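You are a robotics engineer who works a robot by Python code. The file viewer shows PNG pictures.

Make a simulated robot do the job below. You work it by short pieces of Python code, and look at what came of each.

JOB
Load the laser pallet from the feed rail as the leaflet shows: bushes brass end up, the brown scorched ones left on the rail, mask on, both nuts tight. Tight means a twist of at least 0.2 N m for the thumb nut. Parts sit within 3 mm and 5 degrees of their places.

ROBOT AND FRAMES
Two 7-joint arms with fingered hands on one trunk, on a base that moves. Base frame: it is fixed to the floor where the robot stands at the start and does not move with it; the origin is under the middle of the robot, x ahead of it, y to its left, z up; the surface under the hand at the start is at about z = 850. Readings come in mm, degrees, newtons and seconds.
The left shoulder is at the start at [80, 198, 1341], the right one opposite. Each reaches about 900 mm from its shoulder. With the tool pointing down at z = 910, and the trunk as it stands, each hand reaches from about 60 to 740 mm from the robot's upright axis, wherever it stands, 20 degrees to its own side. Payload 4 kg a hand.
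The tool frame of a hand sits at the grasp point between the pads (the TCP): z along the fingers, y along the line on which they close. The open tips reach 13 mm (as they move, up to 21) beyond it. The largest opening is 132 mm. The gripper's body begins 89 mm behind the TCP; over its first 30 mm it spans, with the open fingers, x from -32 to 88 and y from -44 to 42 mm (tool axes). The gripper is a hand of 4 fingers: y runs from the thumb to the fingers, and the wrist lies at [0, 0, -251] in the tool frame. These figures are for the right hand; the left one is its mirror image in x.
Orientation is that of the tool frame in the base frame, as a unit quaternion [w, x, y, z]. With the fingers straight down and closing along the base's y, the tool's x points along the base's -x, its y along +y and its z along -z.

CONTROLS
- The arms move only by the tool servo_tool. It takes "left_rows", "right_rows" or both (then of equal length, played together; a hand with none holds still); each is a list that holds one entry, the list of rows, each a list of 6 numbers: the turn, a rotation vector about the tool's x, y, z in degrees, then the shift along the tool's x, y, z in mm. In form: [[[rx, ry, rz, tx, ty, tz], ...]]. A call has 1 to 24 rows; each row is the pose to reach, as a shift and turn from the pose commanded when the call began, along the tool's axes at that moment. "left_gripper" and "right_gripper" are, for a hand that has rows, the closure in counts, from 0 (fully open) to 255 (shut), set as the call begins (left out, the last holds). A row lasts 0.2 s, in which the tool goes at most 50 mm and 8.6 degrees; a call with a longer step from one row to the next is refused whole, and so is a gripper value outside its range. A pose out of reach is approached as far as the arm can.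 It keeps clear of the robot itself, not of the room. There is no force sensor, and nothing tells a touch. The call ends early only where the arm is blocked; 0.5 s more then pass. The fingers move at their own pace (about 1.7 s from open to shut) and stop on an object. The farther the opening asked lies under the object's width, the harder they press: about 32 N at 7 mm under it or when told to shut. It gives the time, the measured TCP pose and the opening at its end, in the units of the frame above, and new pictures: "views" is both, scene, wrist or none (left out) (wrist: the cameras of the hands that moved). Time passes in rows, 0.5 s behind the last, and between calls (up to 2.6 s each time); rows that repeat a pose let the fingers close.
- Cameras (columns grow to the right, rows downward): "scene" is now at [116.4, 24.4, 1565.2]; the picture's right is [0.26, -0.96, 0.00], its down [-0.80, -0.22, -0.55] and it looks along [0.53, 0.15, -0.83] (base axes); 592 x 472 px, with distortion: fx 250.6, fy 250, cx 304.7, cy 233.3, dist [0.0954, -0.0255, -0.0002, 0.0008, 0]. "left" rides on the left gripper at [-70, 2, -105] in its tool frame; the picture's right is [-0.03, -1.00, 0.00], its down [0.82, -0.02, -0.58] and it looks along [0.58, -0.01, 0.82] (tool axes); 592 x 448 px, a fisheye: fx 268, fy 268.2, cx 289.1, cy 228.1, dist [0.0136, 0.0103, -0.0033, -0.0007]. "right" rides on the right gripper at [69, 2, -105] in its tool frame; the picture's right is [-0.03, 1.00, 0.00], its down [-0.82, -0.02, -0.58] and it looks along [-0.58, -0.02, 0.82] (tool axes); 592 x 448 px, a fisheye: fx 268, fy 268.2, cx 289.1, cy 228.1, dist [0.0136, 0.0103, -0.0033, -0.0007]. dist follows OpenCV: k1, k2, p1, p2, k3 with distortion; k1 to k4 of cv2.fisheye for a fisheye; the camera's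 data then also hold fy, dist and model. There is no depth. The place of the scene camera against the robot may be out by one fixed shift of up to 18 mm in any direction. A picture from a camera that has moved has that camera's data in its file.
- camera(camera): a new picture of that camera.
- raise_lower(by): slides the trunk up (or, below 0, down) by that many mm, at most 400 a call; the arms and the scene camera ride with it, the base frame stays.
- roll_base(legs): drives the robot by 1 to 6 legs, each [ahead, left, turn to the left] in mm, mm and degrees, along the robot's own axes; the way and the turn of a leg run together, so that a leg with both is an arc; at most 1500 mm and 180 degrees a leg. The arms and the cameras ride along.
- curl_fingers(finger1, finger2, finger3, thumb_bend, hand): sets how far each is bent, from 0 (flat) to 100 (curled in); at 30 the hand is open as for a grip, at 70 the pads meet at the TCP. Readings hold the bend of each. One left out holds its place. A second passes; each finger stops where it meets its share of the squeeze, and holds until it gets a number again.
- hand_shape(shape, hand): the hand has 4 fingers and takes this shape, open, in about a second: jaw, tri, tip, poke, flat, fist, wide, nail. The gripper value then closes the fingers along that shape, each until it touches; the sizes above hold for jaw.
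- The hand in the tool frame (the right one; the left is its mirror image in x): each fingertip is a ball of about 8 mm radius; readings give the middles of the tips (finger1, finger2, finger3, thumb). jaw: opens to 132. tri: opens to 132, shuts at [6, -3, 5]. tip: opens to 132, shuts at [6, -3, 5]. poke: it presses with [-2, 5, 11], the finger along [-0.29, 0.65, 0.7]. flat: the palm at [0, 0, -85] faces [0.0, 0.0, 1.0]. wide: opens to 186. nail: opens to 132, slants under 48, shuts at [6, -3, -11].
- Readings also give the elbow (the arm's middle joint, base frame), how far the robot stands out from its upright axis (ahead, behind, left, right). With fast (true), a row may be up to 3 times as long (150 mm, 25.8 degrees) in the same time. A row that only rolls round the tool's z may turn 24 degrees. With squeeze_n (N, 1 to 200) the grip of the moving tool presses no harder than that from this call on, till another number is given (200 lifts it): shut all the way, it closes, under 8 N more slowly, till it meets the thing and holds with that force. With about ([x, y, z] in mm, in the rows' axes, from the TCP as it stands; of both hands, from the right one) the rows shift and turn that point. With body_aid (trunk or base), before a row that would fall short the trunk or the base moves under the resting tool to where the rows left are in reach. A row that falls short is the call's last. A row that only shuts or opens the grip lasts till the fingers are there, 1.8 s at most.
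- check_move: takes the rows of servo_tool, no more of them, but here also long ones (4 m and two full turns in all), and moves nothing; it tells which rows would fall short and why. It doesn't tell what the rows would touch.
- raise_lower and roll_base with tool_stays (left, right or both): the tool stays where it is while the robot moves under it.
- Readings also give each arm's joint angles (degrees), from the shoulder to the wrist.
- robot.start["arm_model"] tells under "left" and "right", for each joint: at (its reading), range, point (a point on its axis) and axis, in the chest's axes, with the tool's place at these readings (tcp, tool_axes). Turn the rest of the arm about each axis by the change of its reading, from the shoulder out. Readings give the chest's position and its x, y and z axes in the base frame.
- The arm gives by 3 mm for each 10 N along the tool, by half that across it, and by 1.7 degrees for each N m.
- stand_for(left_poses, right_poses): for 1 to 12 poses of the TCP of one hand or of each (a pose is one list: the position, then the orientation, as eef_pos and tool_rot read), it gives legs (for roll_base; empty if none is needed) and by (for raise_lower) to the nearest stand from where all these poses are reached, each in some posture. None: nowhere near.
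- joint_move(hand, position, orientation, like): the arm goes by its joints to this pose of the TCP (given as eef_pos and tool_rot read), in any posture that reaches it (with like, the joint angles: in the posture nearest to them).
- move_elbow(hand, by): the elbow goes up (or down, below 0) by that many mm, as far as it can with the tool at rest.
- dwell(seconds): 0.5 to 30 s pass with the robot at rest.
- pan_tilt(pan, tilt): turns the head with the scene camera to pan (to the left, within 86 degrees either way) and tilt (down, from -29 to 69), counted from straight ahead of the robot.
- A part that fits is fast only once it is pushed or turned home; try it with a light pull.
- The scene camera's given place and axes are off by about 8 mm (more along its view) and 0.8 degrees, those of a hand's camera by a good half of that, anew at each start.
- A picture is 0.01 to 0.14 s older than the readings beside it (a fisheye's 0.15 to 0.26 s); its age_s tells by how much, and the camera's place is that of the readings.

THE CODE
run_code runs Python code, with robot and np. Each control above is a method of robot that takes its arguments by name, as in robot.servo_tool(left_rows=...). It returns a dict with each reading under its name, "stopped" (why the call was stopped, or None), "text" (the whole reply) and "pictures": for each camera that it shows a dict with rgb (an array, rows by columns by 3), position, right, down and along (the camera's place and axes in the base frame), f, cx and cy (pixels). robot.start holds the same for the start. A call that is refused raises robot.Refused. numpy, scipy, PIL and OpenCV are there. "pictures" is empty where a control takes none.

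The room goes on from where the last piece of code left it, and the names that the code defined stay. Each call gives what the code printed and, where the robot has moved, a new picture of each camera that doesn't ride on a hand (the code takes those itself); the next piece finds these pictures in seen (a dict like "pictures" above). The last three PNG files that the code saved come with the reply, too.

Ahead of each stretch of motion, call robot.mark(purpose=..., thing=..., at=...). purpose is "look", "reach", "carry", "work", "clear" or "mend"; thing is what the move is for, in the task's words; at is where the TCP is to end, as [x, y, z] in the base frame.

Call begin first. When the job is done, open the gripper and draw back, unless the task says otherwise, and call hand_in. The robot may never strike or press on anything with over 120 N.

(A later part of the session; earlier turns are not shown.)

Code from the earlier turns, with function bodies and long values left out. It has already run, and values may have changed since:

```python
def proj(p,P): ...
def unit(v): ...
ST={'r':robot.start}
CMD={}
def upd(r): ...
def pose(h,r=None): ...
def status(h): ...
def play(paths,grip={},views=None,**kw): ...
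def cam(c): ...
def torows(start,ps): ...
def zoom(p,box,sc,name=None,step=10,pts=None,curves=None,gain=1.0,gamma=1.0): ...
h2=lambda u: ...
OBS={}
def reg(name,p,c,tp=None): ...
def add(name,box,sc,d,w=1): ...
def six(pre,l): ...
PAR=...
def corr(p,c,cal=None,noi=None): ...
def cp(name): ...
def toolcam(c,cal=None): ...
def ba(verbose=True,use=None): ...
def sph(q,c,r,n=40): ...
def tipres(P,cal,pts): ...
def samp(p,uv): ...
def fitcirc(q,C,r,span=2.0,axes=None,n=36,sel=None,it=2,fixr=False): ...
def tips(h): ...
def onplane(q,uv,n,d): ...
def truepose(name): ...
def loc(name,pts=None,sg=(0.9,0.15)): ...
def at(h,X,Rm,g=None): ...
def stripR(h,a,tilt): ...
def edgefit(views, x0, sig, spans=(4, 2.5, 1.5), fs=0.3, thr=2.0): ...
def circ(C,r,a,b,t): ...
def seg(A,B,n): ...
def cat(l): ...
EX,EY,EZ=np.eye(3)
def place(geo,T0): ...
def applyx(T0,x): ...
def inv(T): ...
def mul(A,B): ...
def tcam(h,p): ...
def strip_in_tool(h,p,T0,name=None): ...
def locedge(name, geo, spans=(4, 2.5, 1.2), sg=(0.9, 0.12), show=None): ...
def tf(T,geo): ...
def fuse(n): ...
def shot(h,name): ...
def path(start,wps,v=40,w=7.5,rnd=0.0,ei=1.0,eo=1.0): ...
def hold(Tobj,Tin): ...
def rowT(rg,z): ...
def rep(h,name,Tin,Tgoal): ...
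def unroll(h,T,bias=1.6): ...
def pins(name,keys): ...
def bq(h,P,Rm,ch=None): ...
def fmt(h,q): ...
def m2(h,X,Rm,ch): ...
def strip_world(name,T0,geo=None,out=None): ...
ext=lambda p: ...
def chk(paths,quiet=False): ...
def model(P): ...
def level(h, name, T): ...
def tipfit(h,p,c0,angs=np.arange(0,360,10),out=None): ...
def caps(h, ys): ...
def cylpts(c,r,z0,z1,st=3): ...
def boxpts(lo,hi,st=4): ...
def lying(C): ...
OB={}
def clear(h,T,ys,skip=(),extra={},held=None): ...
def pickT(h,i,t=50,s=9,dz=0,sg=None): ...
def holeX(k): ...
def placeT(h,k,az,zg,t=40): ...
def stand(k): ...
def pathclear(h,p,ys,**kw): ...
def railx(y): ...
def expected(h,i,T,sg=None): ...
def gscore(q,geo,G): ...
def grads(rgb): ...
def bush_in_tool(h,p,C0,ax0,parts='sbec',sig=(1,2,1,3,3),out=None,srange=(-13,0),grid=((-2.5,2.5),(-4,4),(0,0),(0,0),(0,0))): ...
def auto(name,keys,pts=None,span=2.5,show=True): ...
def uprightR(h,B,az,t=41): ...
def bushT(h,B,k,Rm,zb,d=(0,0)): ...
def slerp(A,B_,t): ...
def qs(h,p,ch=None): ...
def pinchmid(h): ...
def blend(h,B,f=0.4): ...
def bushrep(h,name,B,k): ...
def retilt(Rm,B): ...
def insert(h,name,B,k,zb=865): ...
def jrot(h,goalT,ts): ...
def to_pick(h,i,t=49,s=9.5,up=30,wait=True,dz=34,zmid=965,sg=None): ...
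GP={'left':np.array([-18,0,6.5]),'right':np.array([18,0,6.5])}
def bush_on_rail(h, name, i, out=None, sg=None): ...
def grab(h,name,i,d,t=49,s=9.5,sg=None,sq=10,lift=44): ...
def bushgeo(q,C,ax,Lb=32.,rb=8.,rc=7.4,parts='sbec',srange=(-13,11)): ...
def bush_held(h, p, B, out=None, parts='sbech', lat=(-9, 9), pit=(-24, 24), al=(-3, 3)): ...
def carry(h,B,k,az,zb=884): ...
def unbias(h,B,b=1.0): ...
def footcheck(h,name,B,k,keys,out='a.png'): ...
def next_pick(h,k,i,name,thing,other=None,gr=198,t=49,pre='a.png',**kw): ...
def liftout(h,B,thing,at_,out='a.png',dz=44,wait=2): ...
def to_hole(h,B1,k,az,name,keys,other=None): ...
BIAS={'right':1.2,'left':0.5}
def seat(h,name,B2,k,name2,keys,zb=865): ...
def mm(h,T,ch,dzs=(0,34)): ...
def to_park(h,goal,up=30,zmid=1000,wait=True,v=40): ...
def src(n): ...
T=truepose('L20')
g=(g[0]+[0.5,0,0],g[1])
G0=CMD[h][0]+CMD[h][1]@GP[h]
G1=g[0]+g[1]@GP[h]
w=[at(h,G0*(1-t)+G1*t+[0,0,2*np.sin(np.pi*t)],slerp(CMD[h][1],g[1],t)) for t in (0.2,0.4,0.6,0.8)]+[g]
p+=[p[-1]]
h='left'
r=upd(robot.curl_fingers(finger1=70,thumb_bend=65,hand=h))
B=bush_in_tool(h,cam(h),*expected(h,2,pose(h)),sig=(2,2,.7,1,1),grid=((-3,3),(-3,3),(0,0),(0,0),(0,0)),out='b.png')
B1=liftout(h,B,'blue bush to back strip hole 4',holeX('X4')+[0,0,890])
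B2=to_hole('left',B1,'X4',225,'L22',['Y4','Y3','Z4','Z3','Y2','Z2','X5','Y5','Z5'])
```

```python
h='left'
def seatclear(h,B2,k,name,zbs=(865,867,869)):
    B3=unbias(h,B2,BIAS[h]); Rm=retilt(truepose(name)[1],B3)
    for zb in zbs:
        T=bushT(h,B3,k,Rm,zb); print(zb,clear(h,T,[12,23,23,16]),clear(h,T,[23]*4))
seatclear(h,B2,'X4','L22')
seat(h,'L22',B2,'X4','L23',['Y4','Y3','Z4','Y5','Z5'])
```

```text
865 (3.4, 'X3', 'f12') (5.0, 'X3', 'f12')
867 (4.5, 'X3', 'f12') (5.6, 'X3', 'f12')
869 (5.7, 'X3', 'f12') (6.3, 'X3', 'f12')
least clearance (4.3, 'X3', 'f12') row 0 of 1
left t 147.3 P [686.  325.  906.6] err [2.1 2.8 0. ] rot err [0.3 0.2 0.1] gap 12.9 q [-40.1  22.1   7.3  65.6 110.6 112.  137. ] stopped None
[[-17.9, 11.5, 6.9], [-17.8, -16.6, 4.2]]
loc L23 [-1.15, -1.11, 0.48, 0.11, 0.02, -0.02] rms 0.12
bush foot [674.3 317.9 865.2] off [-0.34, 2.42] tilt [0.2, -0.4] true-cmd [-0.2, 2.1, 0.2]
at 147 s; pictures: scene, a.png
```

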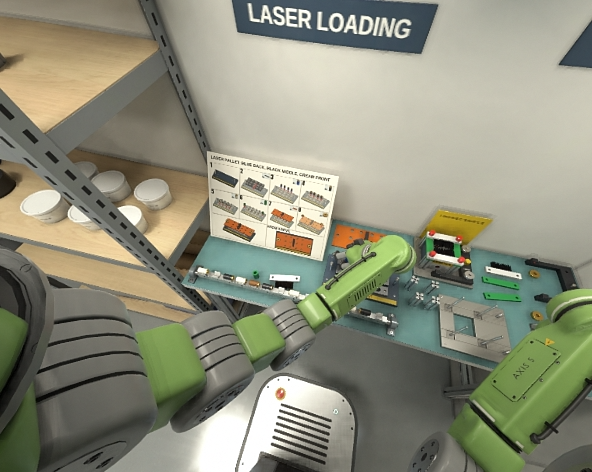

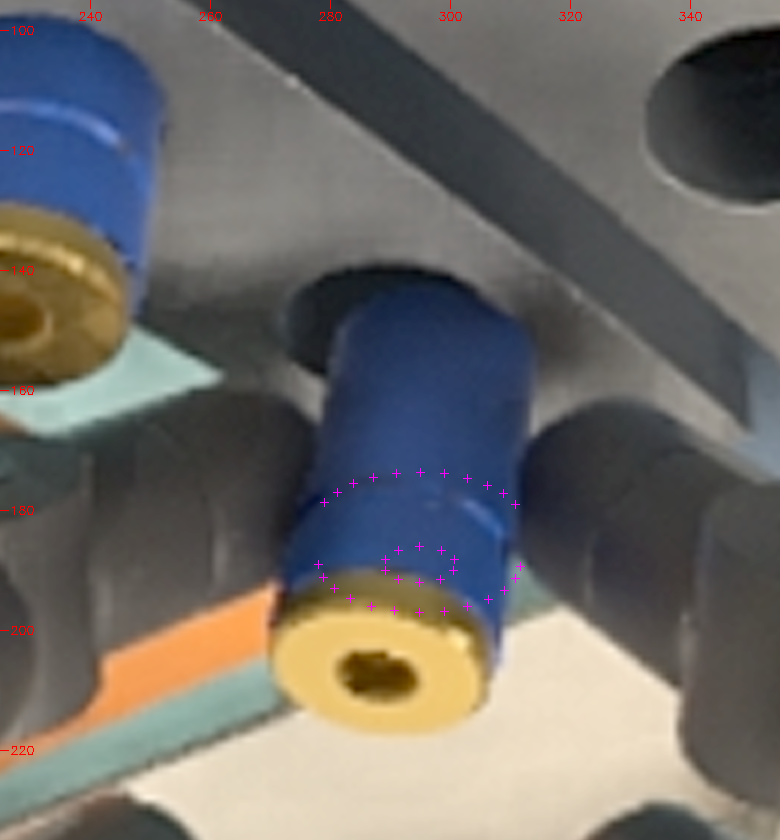

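```python
h='left'
pp=shot(h,'L24'); auto('L24',['Y4','Y3','Z4','Y5','Z5','X5']); loc('L24',sg=(2,.15))
print(tips(h),ST['r'][h+'_bend'])
Bs=bush_held(h,pp,B2,'b.png',lat=(-15,15),pit=(-16,16),al=(7,15))
bushrep(h,'L24',Bs,'X4'); bushrep(h,'L24',unbias(h,Bs,1),'X4')
q=cp('L24'); X4=model(PAR)['X4']
zoom(pp,(225,95,355,235),8,'a.png',20,gamma=0.7,pts=proj(q,circ(X4,8.6,np.array([1.,0,0]),np.array([0,1.,0]),np.arange(0,360,15))[0]));
```

```text
Y4 [1.0, 0.7] 17.0 0.08 ; Y3 [1.0, 0.9] 17.0 0.05 ; Z4 [1.1, 0.6] 17.1 0.06 ; Y5 [0.9, 0.2] 7.1 0.1 ; Z5 [1.2, 0.3] 7.3 0.06 ; X5 [0.1, -0.2] 7.3 0.2 BAD; 
loc L24 [-1.15, -1.11, 0.48, 0.11, 0.02, -0.02] rms 0.12
[[-17.9  11.5   6.9]
 [ 17.8  22.4   4.3]
 [ 18.3 -22.1   4.6]
 [-17.8 -16.6   4.2]] [67.0, 61.0, 61.0, 64.0]
held bush [-18.0, -1.2, 6.4] pinch at 0.8 x [1.5, 11.01, 0.27, 7.24, -8.6] angle to tool z 24.3 lat 7.3 {'n': 63, 'N': 69, 'med': 0.23, 'inl': 0.83, 'sd': [0.04, 0.15, 0.22, 0.18, 0.3]}
bush foot [674.9 320.2 875.9] off [0.25, 4.72] tilt [-0.7, -11.4] true-cmd [-0.2, 2.1, 0.2]
bush foot [674.3 319.6 876.4] off [-0.32, 4.1] tilt [-0.7, -11.4] true-cmd [-0.2, 2.1, 0.2]
at 147 s; pictures: b.png, a.png
```

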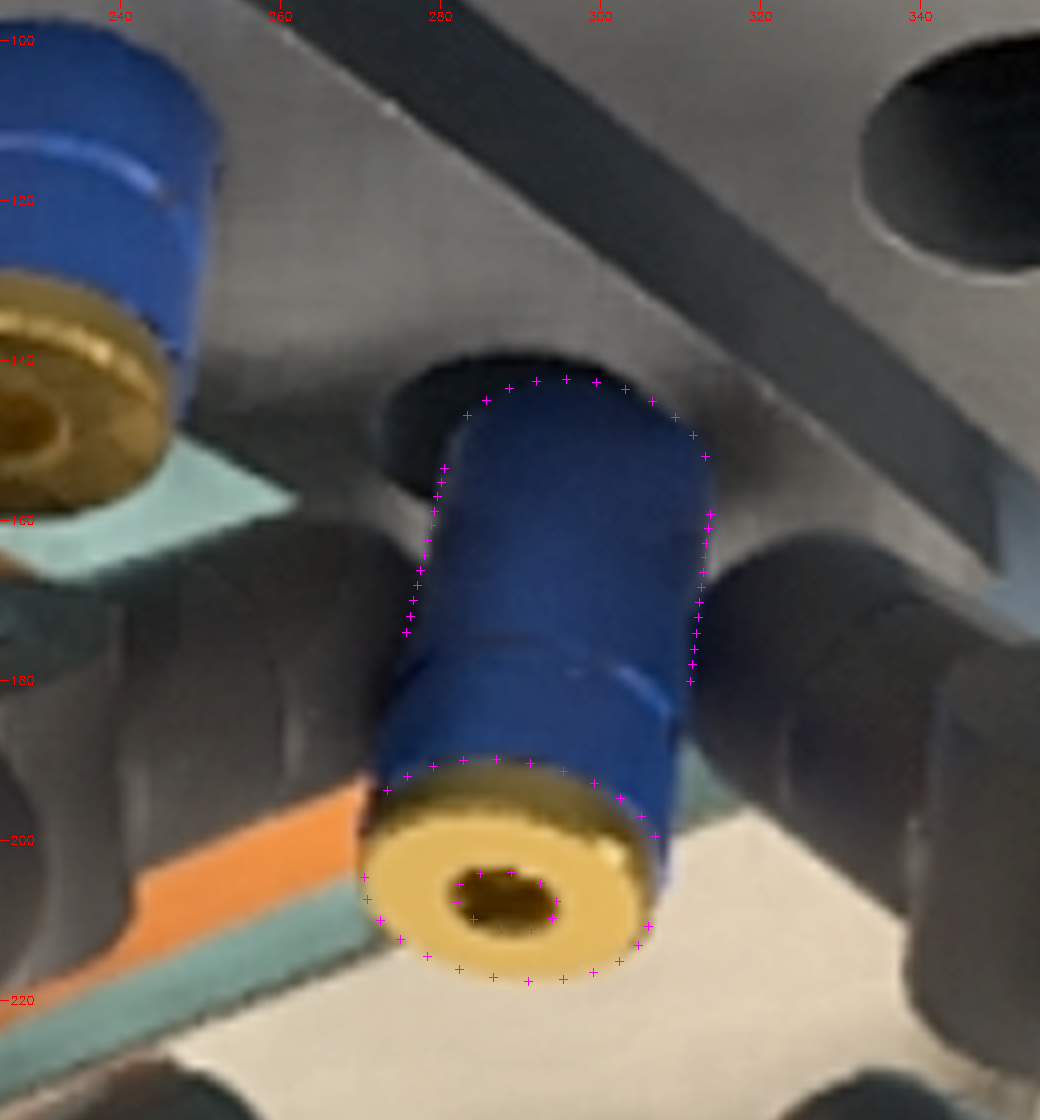

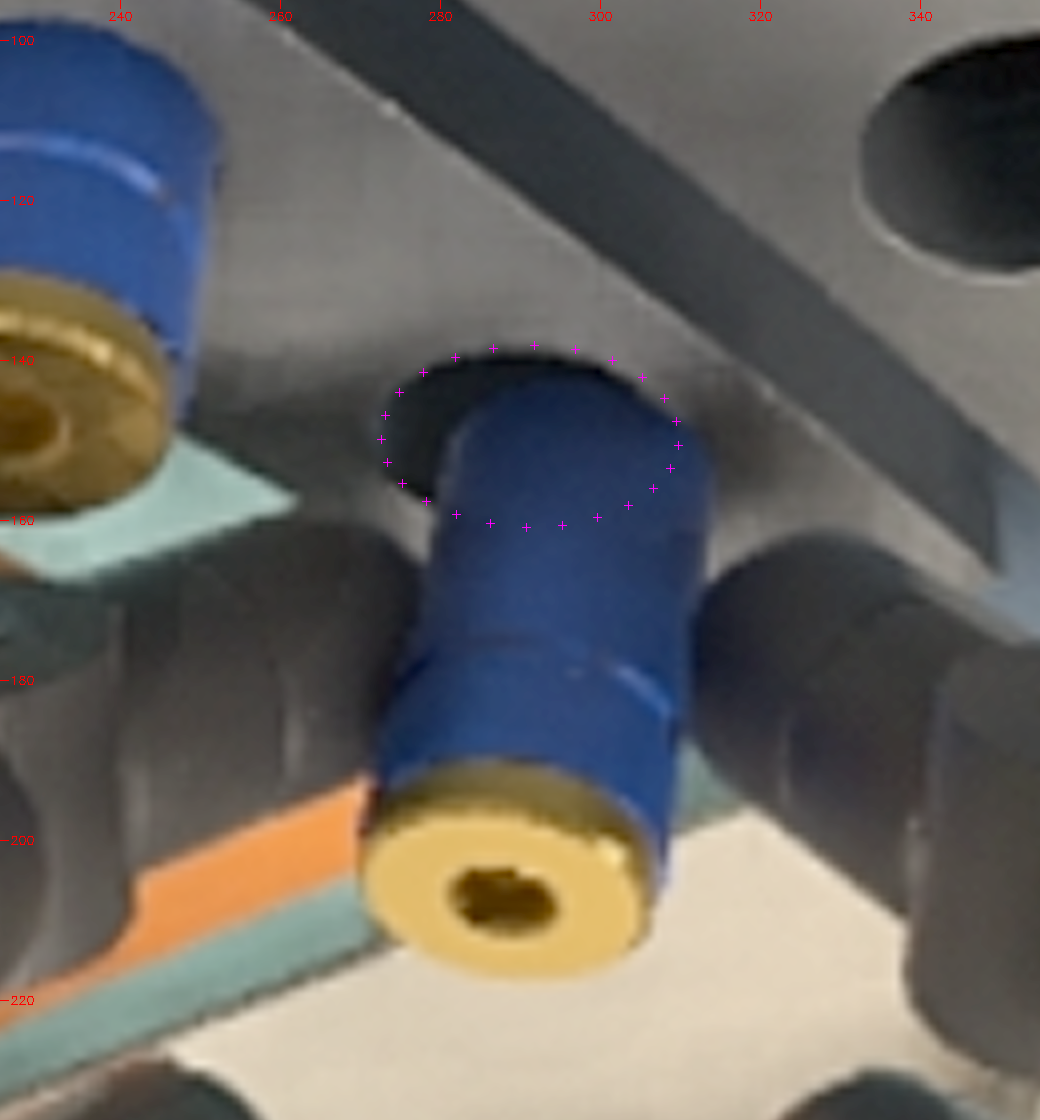

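```python
h='left'
Bu=unbias(h,Bs,0.8)
CMD[h]=truepose('L24'); P0,R0=CMD[h]
ax=Bu[1].copy(); ax[1]=np.sin(np.radians(3)); ax=unit(ax); Bg=(Bu[0],ax)
Rm=retilt(R0,Bg); goal=bushT(h,Bg,'X4',Rm,881.5)
for zb in (881,873,871): print(zb,clear(h,bushT(h,Bg,'X4',Rm,zb),[12,23,23,17]),clear(h,bushT(h,Bg,'X4',Rm,zb),[23]*4))
p=path(CMD[h],[(P0+[0,0,4],R0,4),goal+(4,)],w=4,rnd=0.4,eo=1.5); p+=[p[-1]]
robot.mark(purpose='mend',thing='blue bush that caught on the rim of back hole 4',at=[float(v) for v in goal[0]])
r=play({h:p}); print(tips(h)[[0,3]].tolist())
pp=shot(h,'L25'); auto('L25',['Y4','Y3','Z4','Y5','Z5']); loc('L25',sg=(2,.15))
B2=bush_held(h,pp,Bg,'b.png',lat=(-6,6),pit=(-8,8)); bushrep(h,'L25',unbias(h,B2,.8),'X4')
```

```text
881 (8.9, 'X3', 'f12') (8.5, 'X3', 'f12')
873 (4.0, 'stripX', 'th2') (3.7, 'stripX', 'th2')
871 (2.0, 'stripX', 'th2') (1.7, 'stripX', 'th2')
left t 149.0 P [685.6 325.8 910.9] err [0.6 0.5 0.6] rot err [-0.1 -0.5 -0.2] gap 12.9 q [-35.8  18.9   9.6  71.3 119.7 112.4 132.8] stopped None
[[-17.9, 11.5, 6.9], [-17.8, -16.6, 4.2]]
Y4 [-0.3, -0.0] 17.2 0.05 ; Y3 [-0.3, 0.0] 17.3 0.05 ; Z4 [-0.4, -0.1] 17.4 0.04 ; Y5 [-0.2, 0.1] 7.0 0.12 ; Z5 [-0.4, -0.1] 7.3 0.06 ; 
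loc L25 [0.39, 0.06, -0.21, 0.03, 0.05, -0.03] rms 0.13
held bush [-18.0, -1.1, 6.9] pinch at 1.2 x [1.58, -0.96, 0.37, 4.99, 0.33] angle to tool z 24.6 lat 8.0 {'n': 66, 'N': 69, 'med': 0.21, 'inl': 0.79, 'sd': [0.04, 0.22, 0.24, 0.2, 0.29]}
bush foot [674.3 316.8 881.1] off [-0.36, 1.32] tilt [3.2, -3.1] true-cmd [0.4, 0.4, 0.0]
at 149 s; pictures: scene, b.png
```

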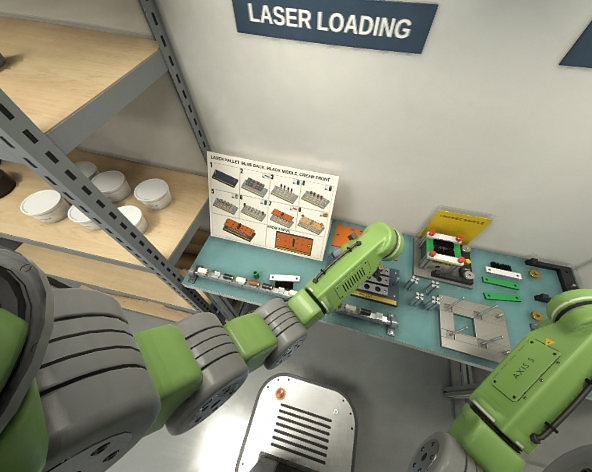

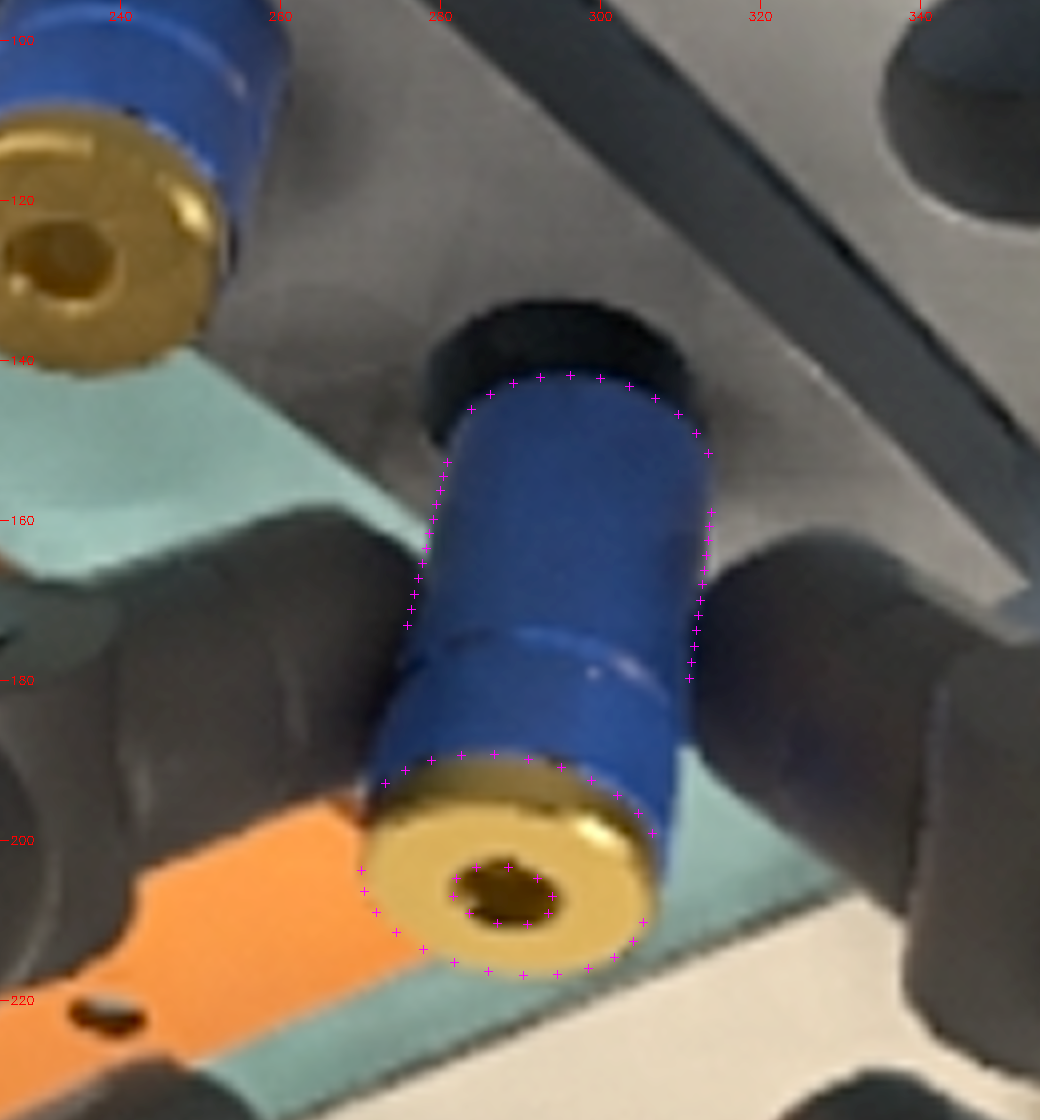

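```python
h='left'
pp=shot(h,'L26'); auto('L26',['Y4','Y3','Z4','Y5','Z5']); loc('L26',sg=(2,.15))
B2=bush_held(h,pp,B2,None,lat=(-3,3),pit=(-4,4)); B3=unbias(h,B2,.8); bushrep(h,'L26',B3,'X4')
seatclear(h,B2,'X4','L26',(872,873))
CMD[h]=truepose('L26'); Rm=retilt(CMD[h][1],B3)
p=path(CMD[h],[bushT(h,B3,'X4',Rm,880)+(2,),bushT(h,B3,'X4',Rm,872.5)+(3,)],w=2.5,rnd=0.3,eo=1.5); p+=[p[-1]]
robot.mark(purpose='mend',thing='blue bush into back hole 4',at=[float(v) for v in p[-1][0]])
r=play({h:p}); print(tips(h)[[0,3]].tolist())
pp=shot(h,'L27'); auto('L27',['Y4','Y3','Z4','Y5','Z5']); loc('L27',sg=(2,.15))
B4=bush_held(h,pp,B2,'b.png',lat=(-6,6),pit=(-8,8)); bushrep(h,'L27',unbias(h,B4,.8),'X4')
```

```text
Y4 [-0.3, -0.0] 17.2 0.05 ; Y3 [-0.3, 0.0] 17.3 0.05 ; Z4 [-0.4, -0.1] 17.4 0.05 ; Y5 [-0.2, 0.1] 7.0 0.13 ; Z5 [-0.4, -0.1] 7.3 0.06 ; 
loc L26 [0.39, 0.05, -0.2, 0.03, 0.05, -0.03] rms 0.14
held bush [-18.0, -1.1, 6.9] pinch at 1.1 x [1.57, 0.01, 0.39, -0.11, -0.02] angle to tool z 24.6 lat 7.9 {'n': 65, 'N': 69, 'med': 0.27, 'inl': 0.83, 'sd': [0.04, 0.21, 0.24, 0.19, 0.31]}
bush foot [674.3 316.8 881.1] off [-0.32, 1.31] tilt [3.2, -3.1] true-cmd [0.4, 0.4, 0.0]
872 (2.1, 'stripX', 'th2') (1.1, 'stripX', 'th2')
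873 (3.1, 'stripX', 'th2') (2.1, 'stripX', 'th2')
left t 150.8 P [684.4 325.2 903. ] err [ 0.3 -0.8  1.3] rot err [-0.1  0.3 -0.1] gap 12.8 q [-35.5  16.1   9.   74.7 123.3 106.9 137. ] stopped None
[[-17.9, 11.5, 6.9], [-18.0, -16.3, 4.8]]
Y4 [0.1, 1.3] 17.3 0.08 ; Y3 [0.2, 1.0] 17.4 0.05 ; Z4 [-0.4, 1.2] 17.6 0.05 ; Y5 [0.2, 1.6] 7.1 0.09 ; Z5 [-0.3, 1.4] 7.4 0.06 ; 
loc L27 [0.3, -0.69, -1.05, 0.03, 0.07, -0.04] rms 0.14
held bush [-16.0, -0.9, 9.2] pinch at 2.0 x [1.74, -1.23, 3.07, 0.07, -3.43] angle to tool z 21.1 lat 8.0 {'n': 57, 'N': 69, 'med': 0.31, 'inl': 0.82, 'sd': [0.05, 0.29, 0.32, 0.25, 0.37]}
bush foot [677.7 317.5 871.3] off [3.07, 2.0] tilt [-2.0, -2.3] true-cmd [0.4, -0.4, -0.1]
at 151 s; pictures: scene, b.png
```

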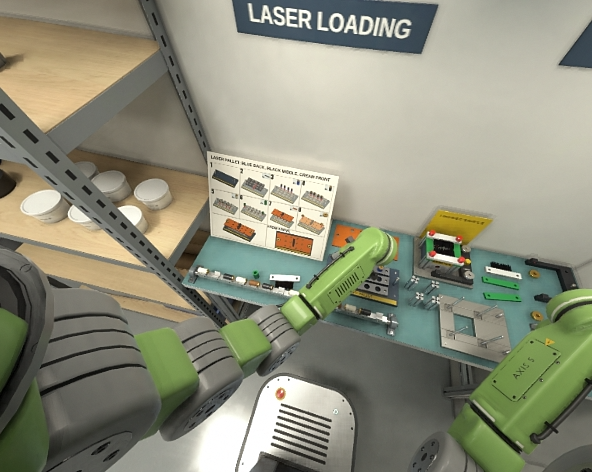

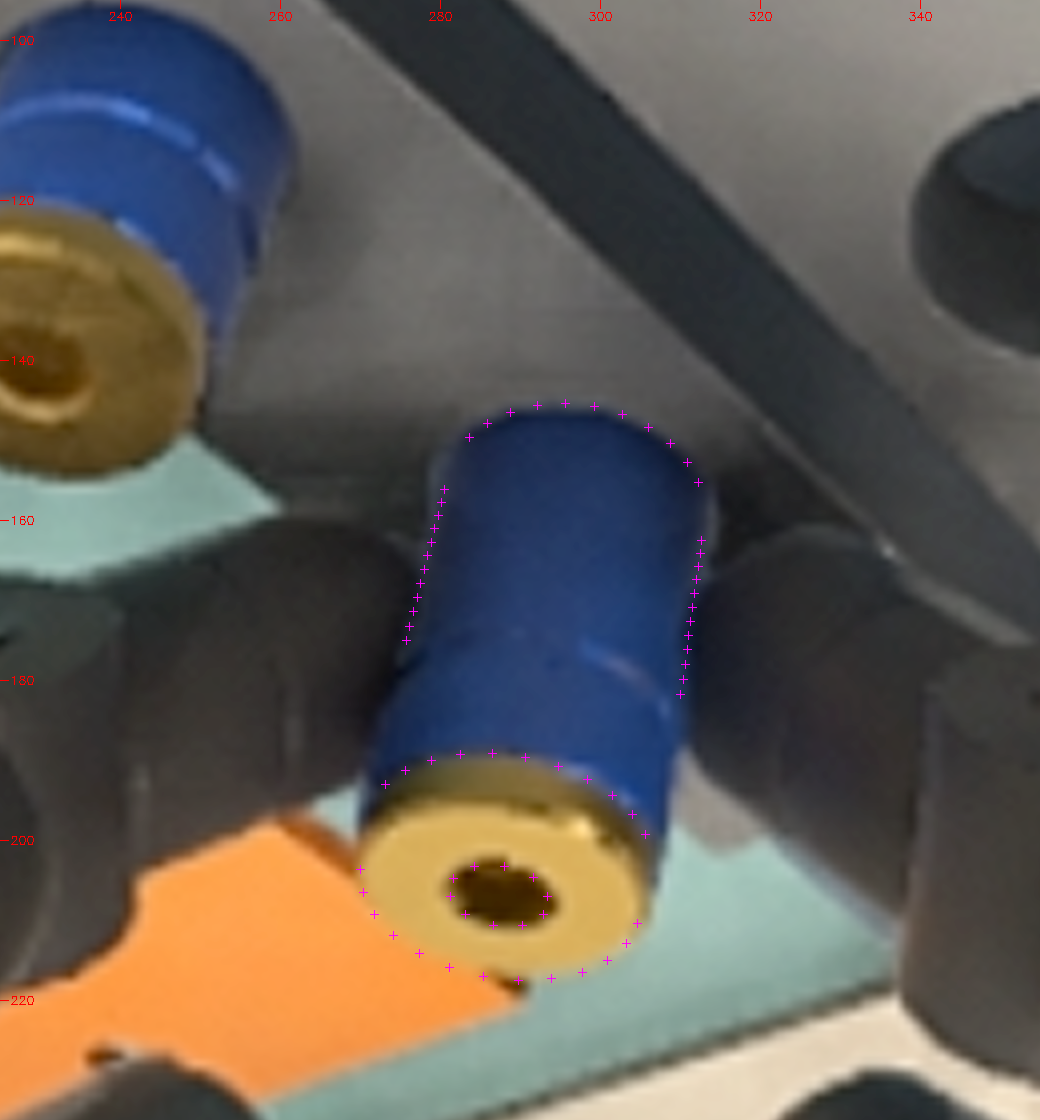

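```python
h='left'
CMD[h]=truepose('L27')
d=next_pick(h,'X4',10,'L28','black bush')
```

```text
margins [32, 35, 36, 43, 46, 46, 42, 39, 35, 34, 31, 28, 26, 23, 21, 19, 16, 15, 11, 12, 8, 7, 7, 11, 11, 11, 11] q5 [125, 120, 113, 106, 98, 94, 84, 81, 85] q7 [139, 128, 105, 81, 55, 34, 6, -15, -15]
least clearance (8.1, 'b11', 'f22') row 23 of 25
left t 156.8 P [516.1 345.1 923.7] err [ 1.   0.1 -1. ] rot err [ 0.1 -0.5 -0. ] gap 29.9 q [-52.6  11.3  49.6  15.1  84.6 153.3 -15.1] stopped None
bush in tool [1.66, 0.03, 36.63] shift(lat,along,norm) tilt(lat,pitch) [-0.41, -0.93, 1.06, -0.05, -0.11] {'n': 56, 'N': 59, 'med': 0.18, 'inl': 0.98, 'sd': [0.05, 0.16, 0.38, 0.16, 0.22]}
bush offset [0.42, 0.93, -1.08] true-cmd [0.1, 0.5, -0.5]
at 157 s; pictures: scene, a.png
```

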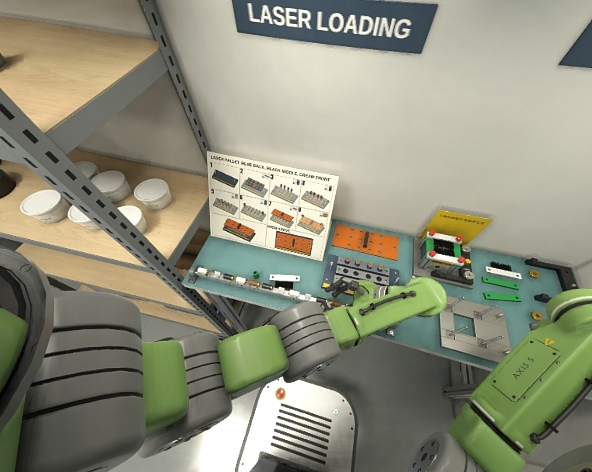

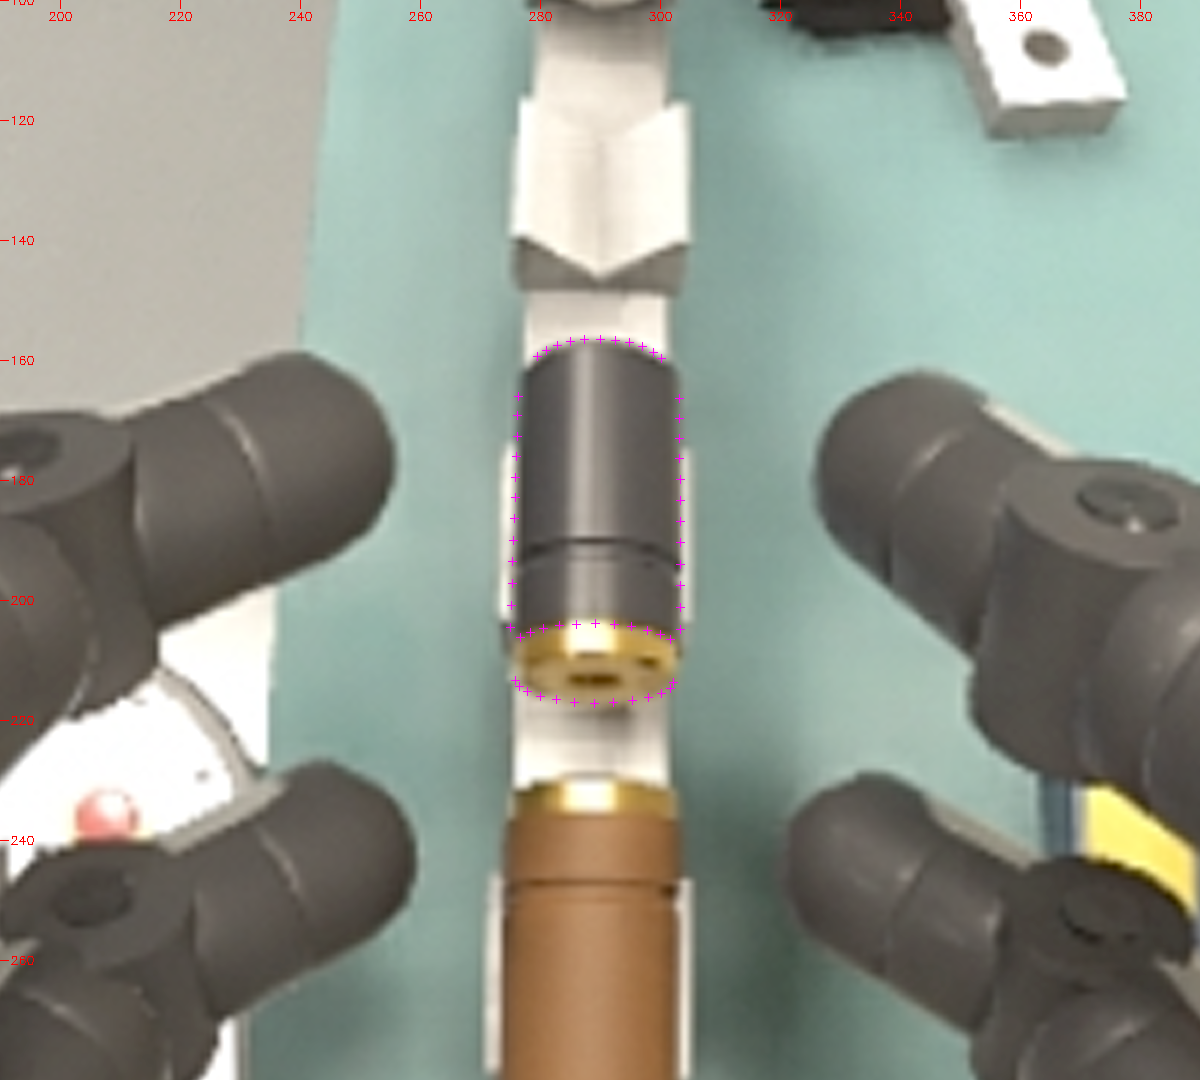

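```python
h='left'
sc=seen['scene']; zoom(sc,(315,240,410,320),10,'c.png',0)
shot(h,'L28'); d=bush_on_rail(h,'L28',10)
B=grab(h,'L28',10,d,sq=12); del OB['b10']
B1=liftout(h,B,'black bush to middle strip hole 1',holeX('Y1')+[0,0,890])
```

```text
bush in tool [1.66, 0.03, 36.6] shift(lat,along,norm) tilt(lat,pitch) [-0.41, -0.91, 1.04, -0.07, -0.13] {'n': 56, 'N': 59, 'med': 0.19, 'inl': 0.96, 'sd': [0.05, 0.17, 0.39, 0.17, 0.24]}
bush offset [0.42, 0.91, -1.05] true-cmd [0.1, 0.5, -0.5]
left t 158.2 P [515.2 345.3 891.3] err [-0.3 -0.3  0.6] rot err [ 0.   0.2 -0.1] gap 29.9 q [-52.4  16.8  35.8  20.6  90.2 147.6  -9.2] stopped None
[[-18.0, 14.9, 7.5], [-18.0, -16.2, 6.5]] [65.0, 61.0, 61.0, 66.0] 16.3
bush in tool [-23.74, 0.02, 15.46] shift(lat,along,norm) tilt(lat,pitch) [-0.08, -1.03, 1.59, -0.17, 0.31] {'n': 58, 'N': 59, 'med': 0.22, 'inl': 0.91, 'sd': [0.06, 0.16, 0.32, 0.23, 0.31]}
left t 161.0 P [515.  345.1 935.1] err [-0.5 -0.5  0.4] rot err [-0.  0.  0.] gap 12.6 q [-52.3  10.4  53.2  13.4  82.9 155.2 -17.7] stopped None
[[-18.2, 13.3, 6.1], [-19.1, -15.2, 6.3]] 12.6
held bush [-21.3, -1.1, 17.7] pinch at 10.5 x [-0.86, -0.18, 4.2, -3.81, -7.99] angle to tool z 33.3 lat -3.9 {'n': 68, 'N': 69, 'med': 0.18, 'inl': 0.88, 'sd': [0.05, 0.15, 0.3, 0.2, 0.33]}
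at 161 s; pictures: scene, c.png, a.png
```

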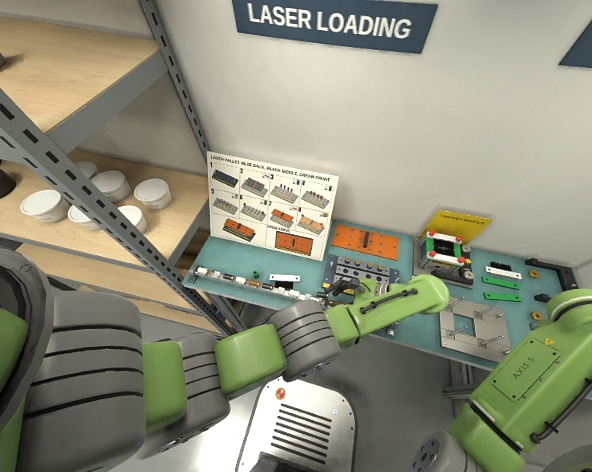

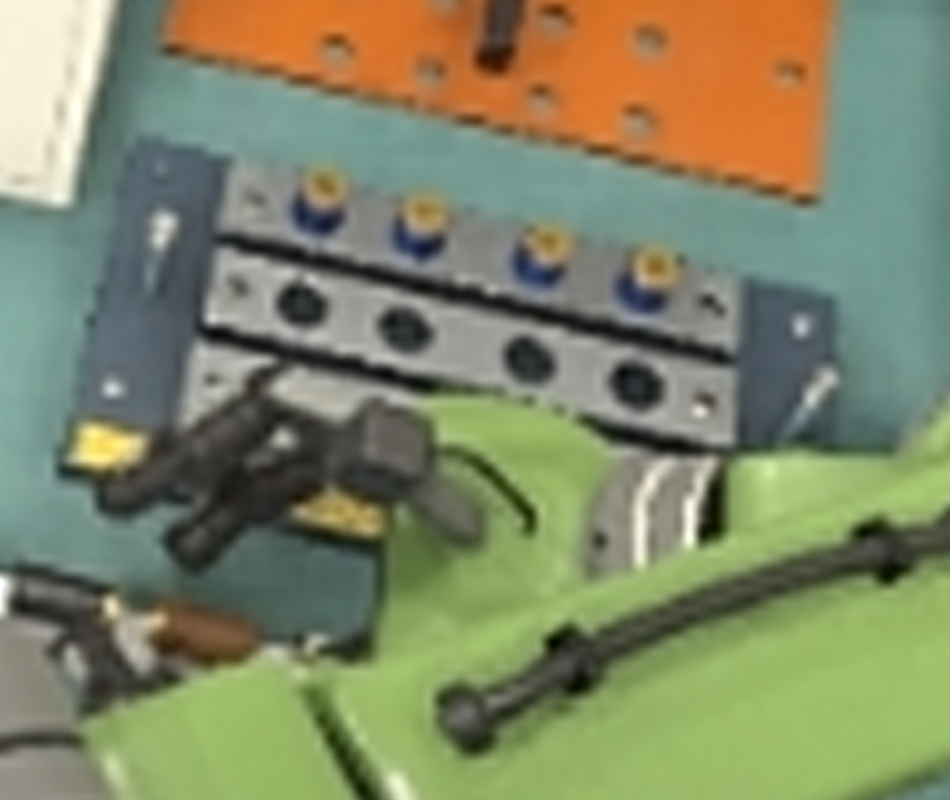

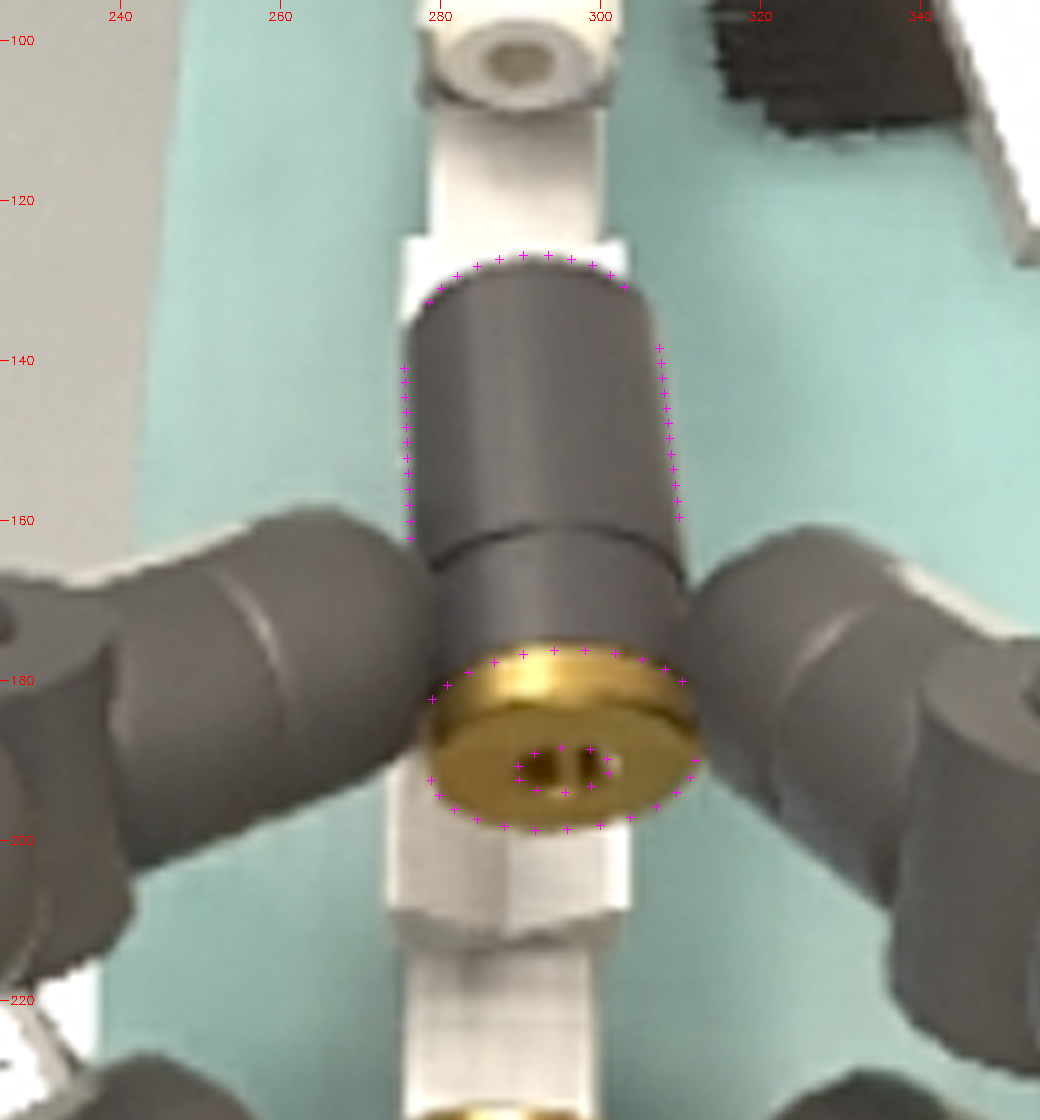

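```python
TIPM={'left':np.array([-18.2,0,5.9]),'right':np.array([18.2,0,5.9])}
def normoff(h,B):
    ax=unit(B[1]); e2=unit(EY-ax*(ax@EY)); e3=np.cross(ax,e2); v=unit(B[0]-toolcam(h)['position'])
    if e3@v<0: e3=-e3
    return (B[0]-TIPM[h])@e3, e3@v
def unb(h,B,n0=0.8,k=0.25):
    n,c=normoff(h,B); nt=n0+k*(n-1.8); b=(n-nt)/c
    return unbias(h,B,b)
print(normoff('left',B1),unb('left',B1))
def to_hole2(h,B1,k,az,name,keys,other=None,zb=883):
    p,Rm=carry(h,unb(h,B1),k,az,zb); qs(h,p); c=pathclear(h,p,[14,23,23,16]); ps={h:p}
    if other: ps[other[0]]=other[1]
    if c<1 or not chk(ps,True): return None
    r=play(ps); print(tips(h)[[0,3]].tolist(),r[h+'_finger_gap'])
    return look(h,B1,k,name,keys)
def look(h,B1,k,name,keys,pics=True):
    pp=shot(h,name); B2=bush_held(h,pp,B1,'b.png' if pics else None,lat=(-6,6),pit=(-8,8))
    auto(name,keys,span=3.2); loc(name,sg=(2,.15)); print('norm %.1f'%normoff(h,B2)[0],end=' '); bushrep(h,name,unb(h,B2),k)
    if pics: zoom(pp,(100,0,480,300),3,'c.png',20,gamma=0.8,pts=proj(cp(name),[model(PAR)[k] for k in OBS[name]]))
    return B2
B2=to_hole2('left',B1,'Y1',225,'L29',['Z1','Z2','Y2','Z0','Y0','X0','Z3'])
```

```text
(3.943601262429417, 0.8165105603715322) (array([-22.4,  -1. ,  14.7]), array([ 0.5, -0.1, -0.8]))
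margins [8, 10, 12, 10, 14, 16, 16, 19, 21, 21, 25, 28, 29, 30, 32, 32, 36, 30, 23, 23, 23, 23] q5 [86, 82, 86, 90, 97, 103, 110, 110] q7 [-9, 8, 35, 61, 92, 122, 148, 148]
least clearance (6.0, 'b11', 'f22') row 1 of 22
left t 165.4 P [649.7 211.  923.1] err [ 1.1 -1.4 -0.4] rot err [-0.1  0.6 -0.1] gap 12.6 q [-51.5  44.1  -4.3  47.4 109.  116.1 146. ] stopped None
[[-18.2, 13.3, 6.1], [-19.1, -15.2, 6.3]] 12.6
held bush [-22.7, -0.1, 16.1] pinch at 10.5 x [-0.01, 0.49, 2.16, -0.64, 0.32] angle to tool z 33.6 lat -4.6 {'n': 62, 'N': 69, 'med': 0.21, 'inl': 0.84, 'sd': [0.06, 0.24, 0.38, 0.19, 0.41]}
Z1 [0.4, 0.4] 17.0 0.05 ; Z2 [0.4, 0.1] 17.0 0.05 ; Y2 [0.5, 0.2] 17.0 0.15 ; Z0 [0.4, 0.5] 7.4 0.07 ; Y0 [0.5, 0.6] 7.1 0.15 ; X0 [-0.1, 0.2] 7.0 0.17 ; Z3 [0.4, -0.1] 16.7 0.16 ; 
loc L29 [-0.6, -0.7, 0.37, 0.07, -0.04, 0.05] rms 0.15
norm 1.9 bush foot [639.2 204.3 882.4] off [0.14, -2.58] tilt [0.3, 0.8] true-cmd [0.3, -1.3, -0.1]
at 165 s; pictures: scene, b.png, c.png
```

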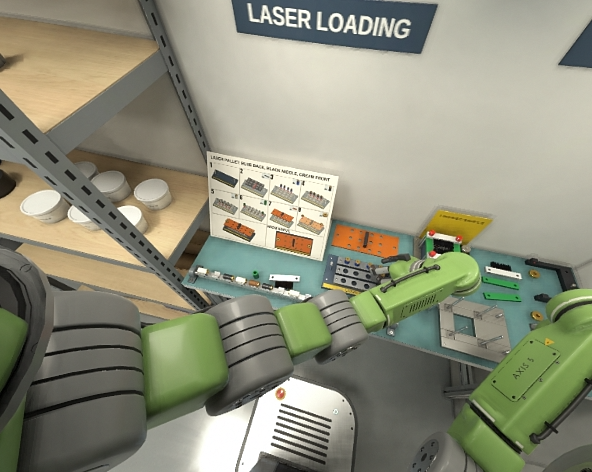

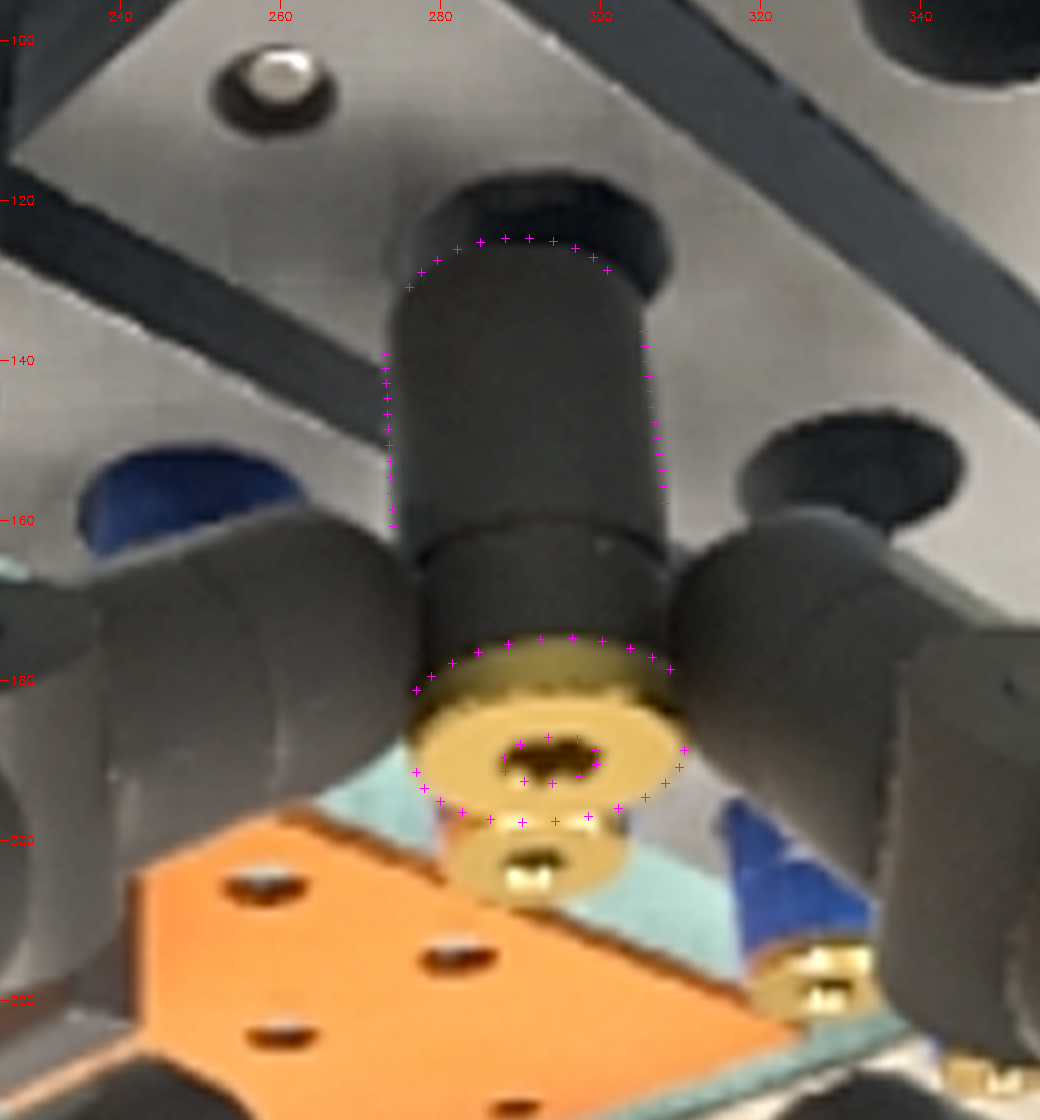

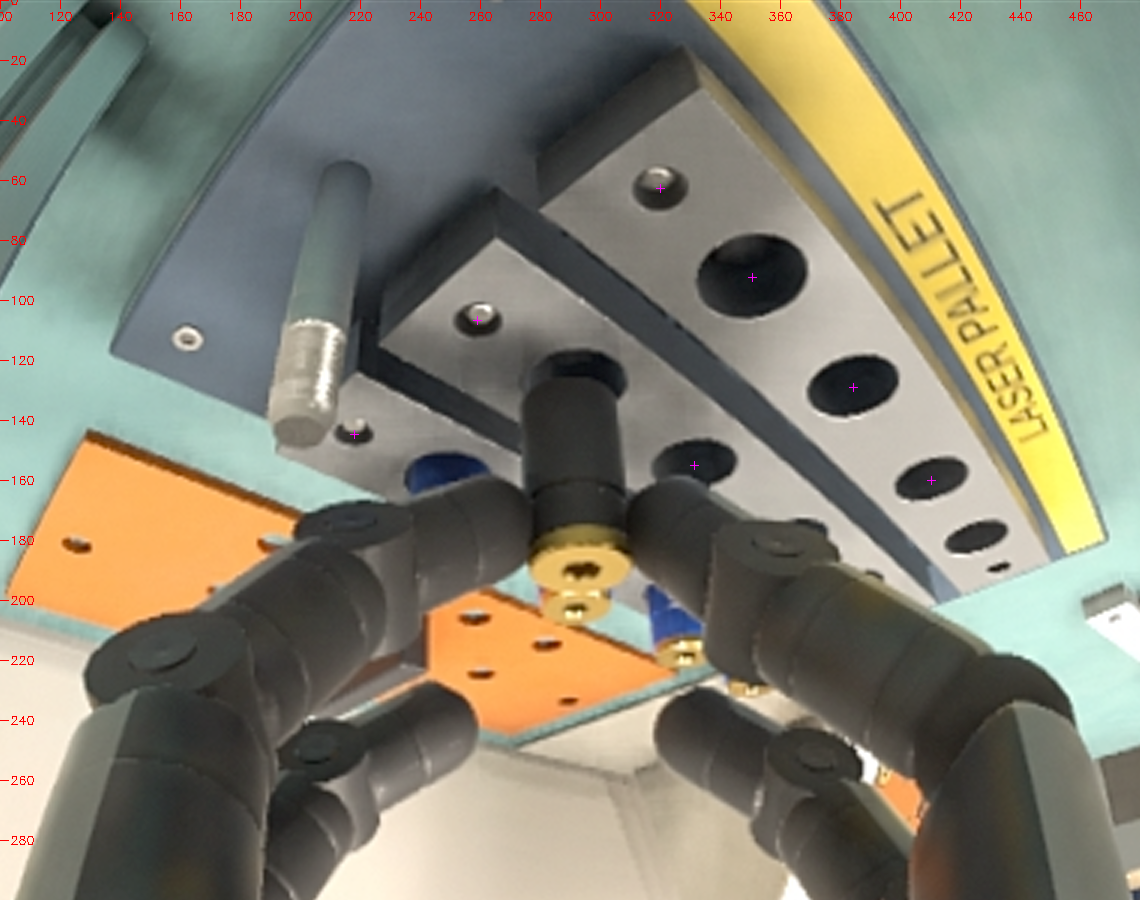

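```python
h='left'
KEYS=['Z1','Z2','Y2','Z0','Y0','X0','Z3']
B2=look(h,B2,'Y1','L30',KEYS,pics=False); status(h)
def seatclear(h,B2,k,name,zbs=(865,867,869)):
    B3=unb(h,B2); Rm=retilt(truepose(name)[1],B3)
    for zb in zbs:
        T=bushT(h,B3,k,Rm,zb); print(zb,clear(h,T,[13,23,23,16]),clear(h,T,[23]*4))
seatclear(h,B2,'Y1','L30')
```

```text
held bush [-22.7, -0.1, 15.8] pinch at 10.3 x [-0.01, 0.23, 1.86, -0.13, -0.37] angle to tool z 33.3 lat -4.7 {'n': 60, 'N': 69, 'med': 0.23, 'inl': 0.88, 'sd': [0.06, 0.26, 0.39, 0.2, 0.41]}
Z1 [0.4, 0.4] 17.0 0.06 ; Z2 [0.4, 0.1] 17.0 0.05 ; Y2 [0.4, 0.2] 17.0 0.13 ; Z0 [0.4, 0.5] 7.4 0.06 ; Y0 [0.4, 0.6] 7.2 0.16 ; X0 [-0.1, 0.2] 7.1 0.16 ; Z3 [0.4, -0.2] 16.7 0.16 ; 
loc L30 [-0.6, -0.72, 0.4, 0.07, -0.05, 0.06] rms 0.16
norm 1.6 bush foot [639.3 204.3 882.5] off [0.25, -2.57] tilt [-0.0, 0.6] true-cmd [0.3, -1.4, -0.1]
left t 165.4 P [649.7 211.  923.1] err [ 1.1 -1.4 -0.4] rot err [-0.1  0.6 -0.1] gap 12.6 q [-51.5  44.1  -4.3  47.4 109.  116.1 146. ] stopped None
865 (4.1, 'tR', 'f11') (5.2, 'stripY', 'f12')
867 (4.7, 'tR', 'f11') (7.1, 'tR', 'f11')
869 (5.3, 'tR', 'f11') (7.6, 'tR', 'f11')
at 165 s; pictures: none, as the robot has not moved
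```

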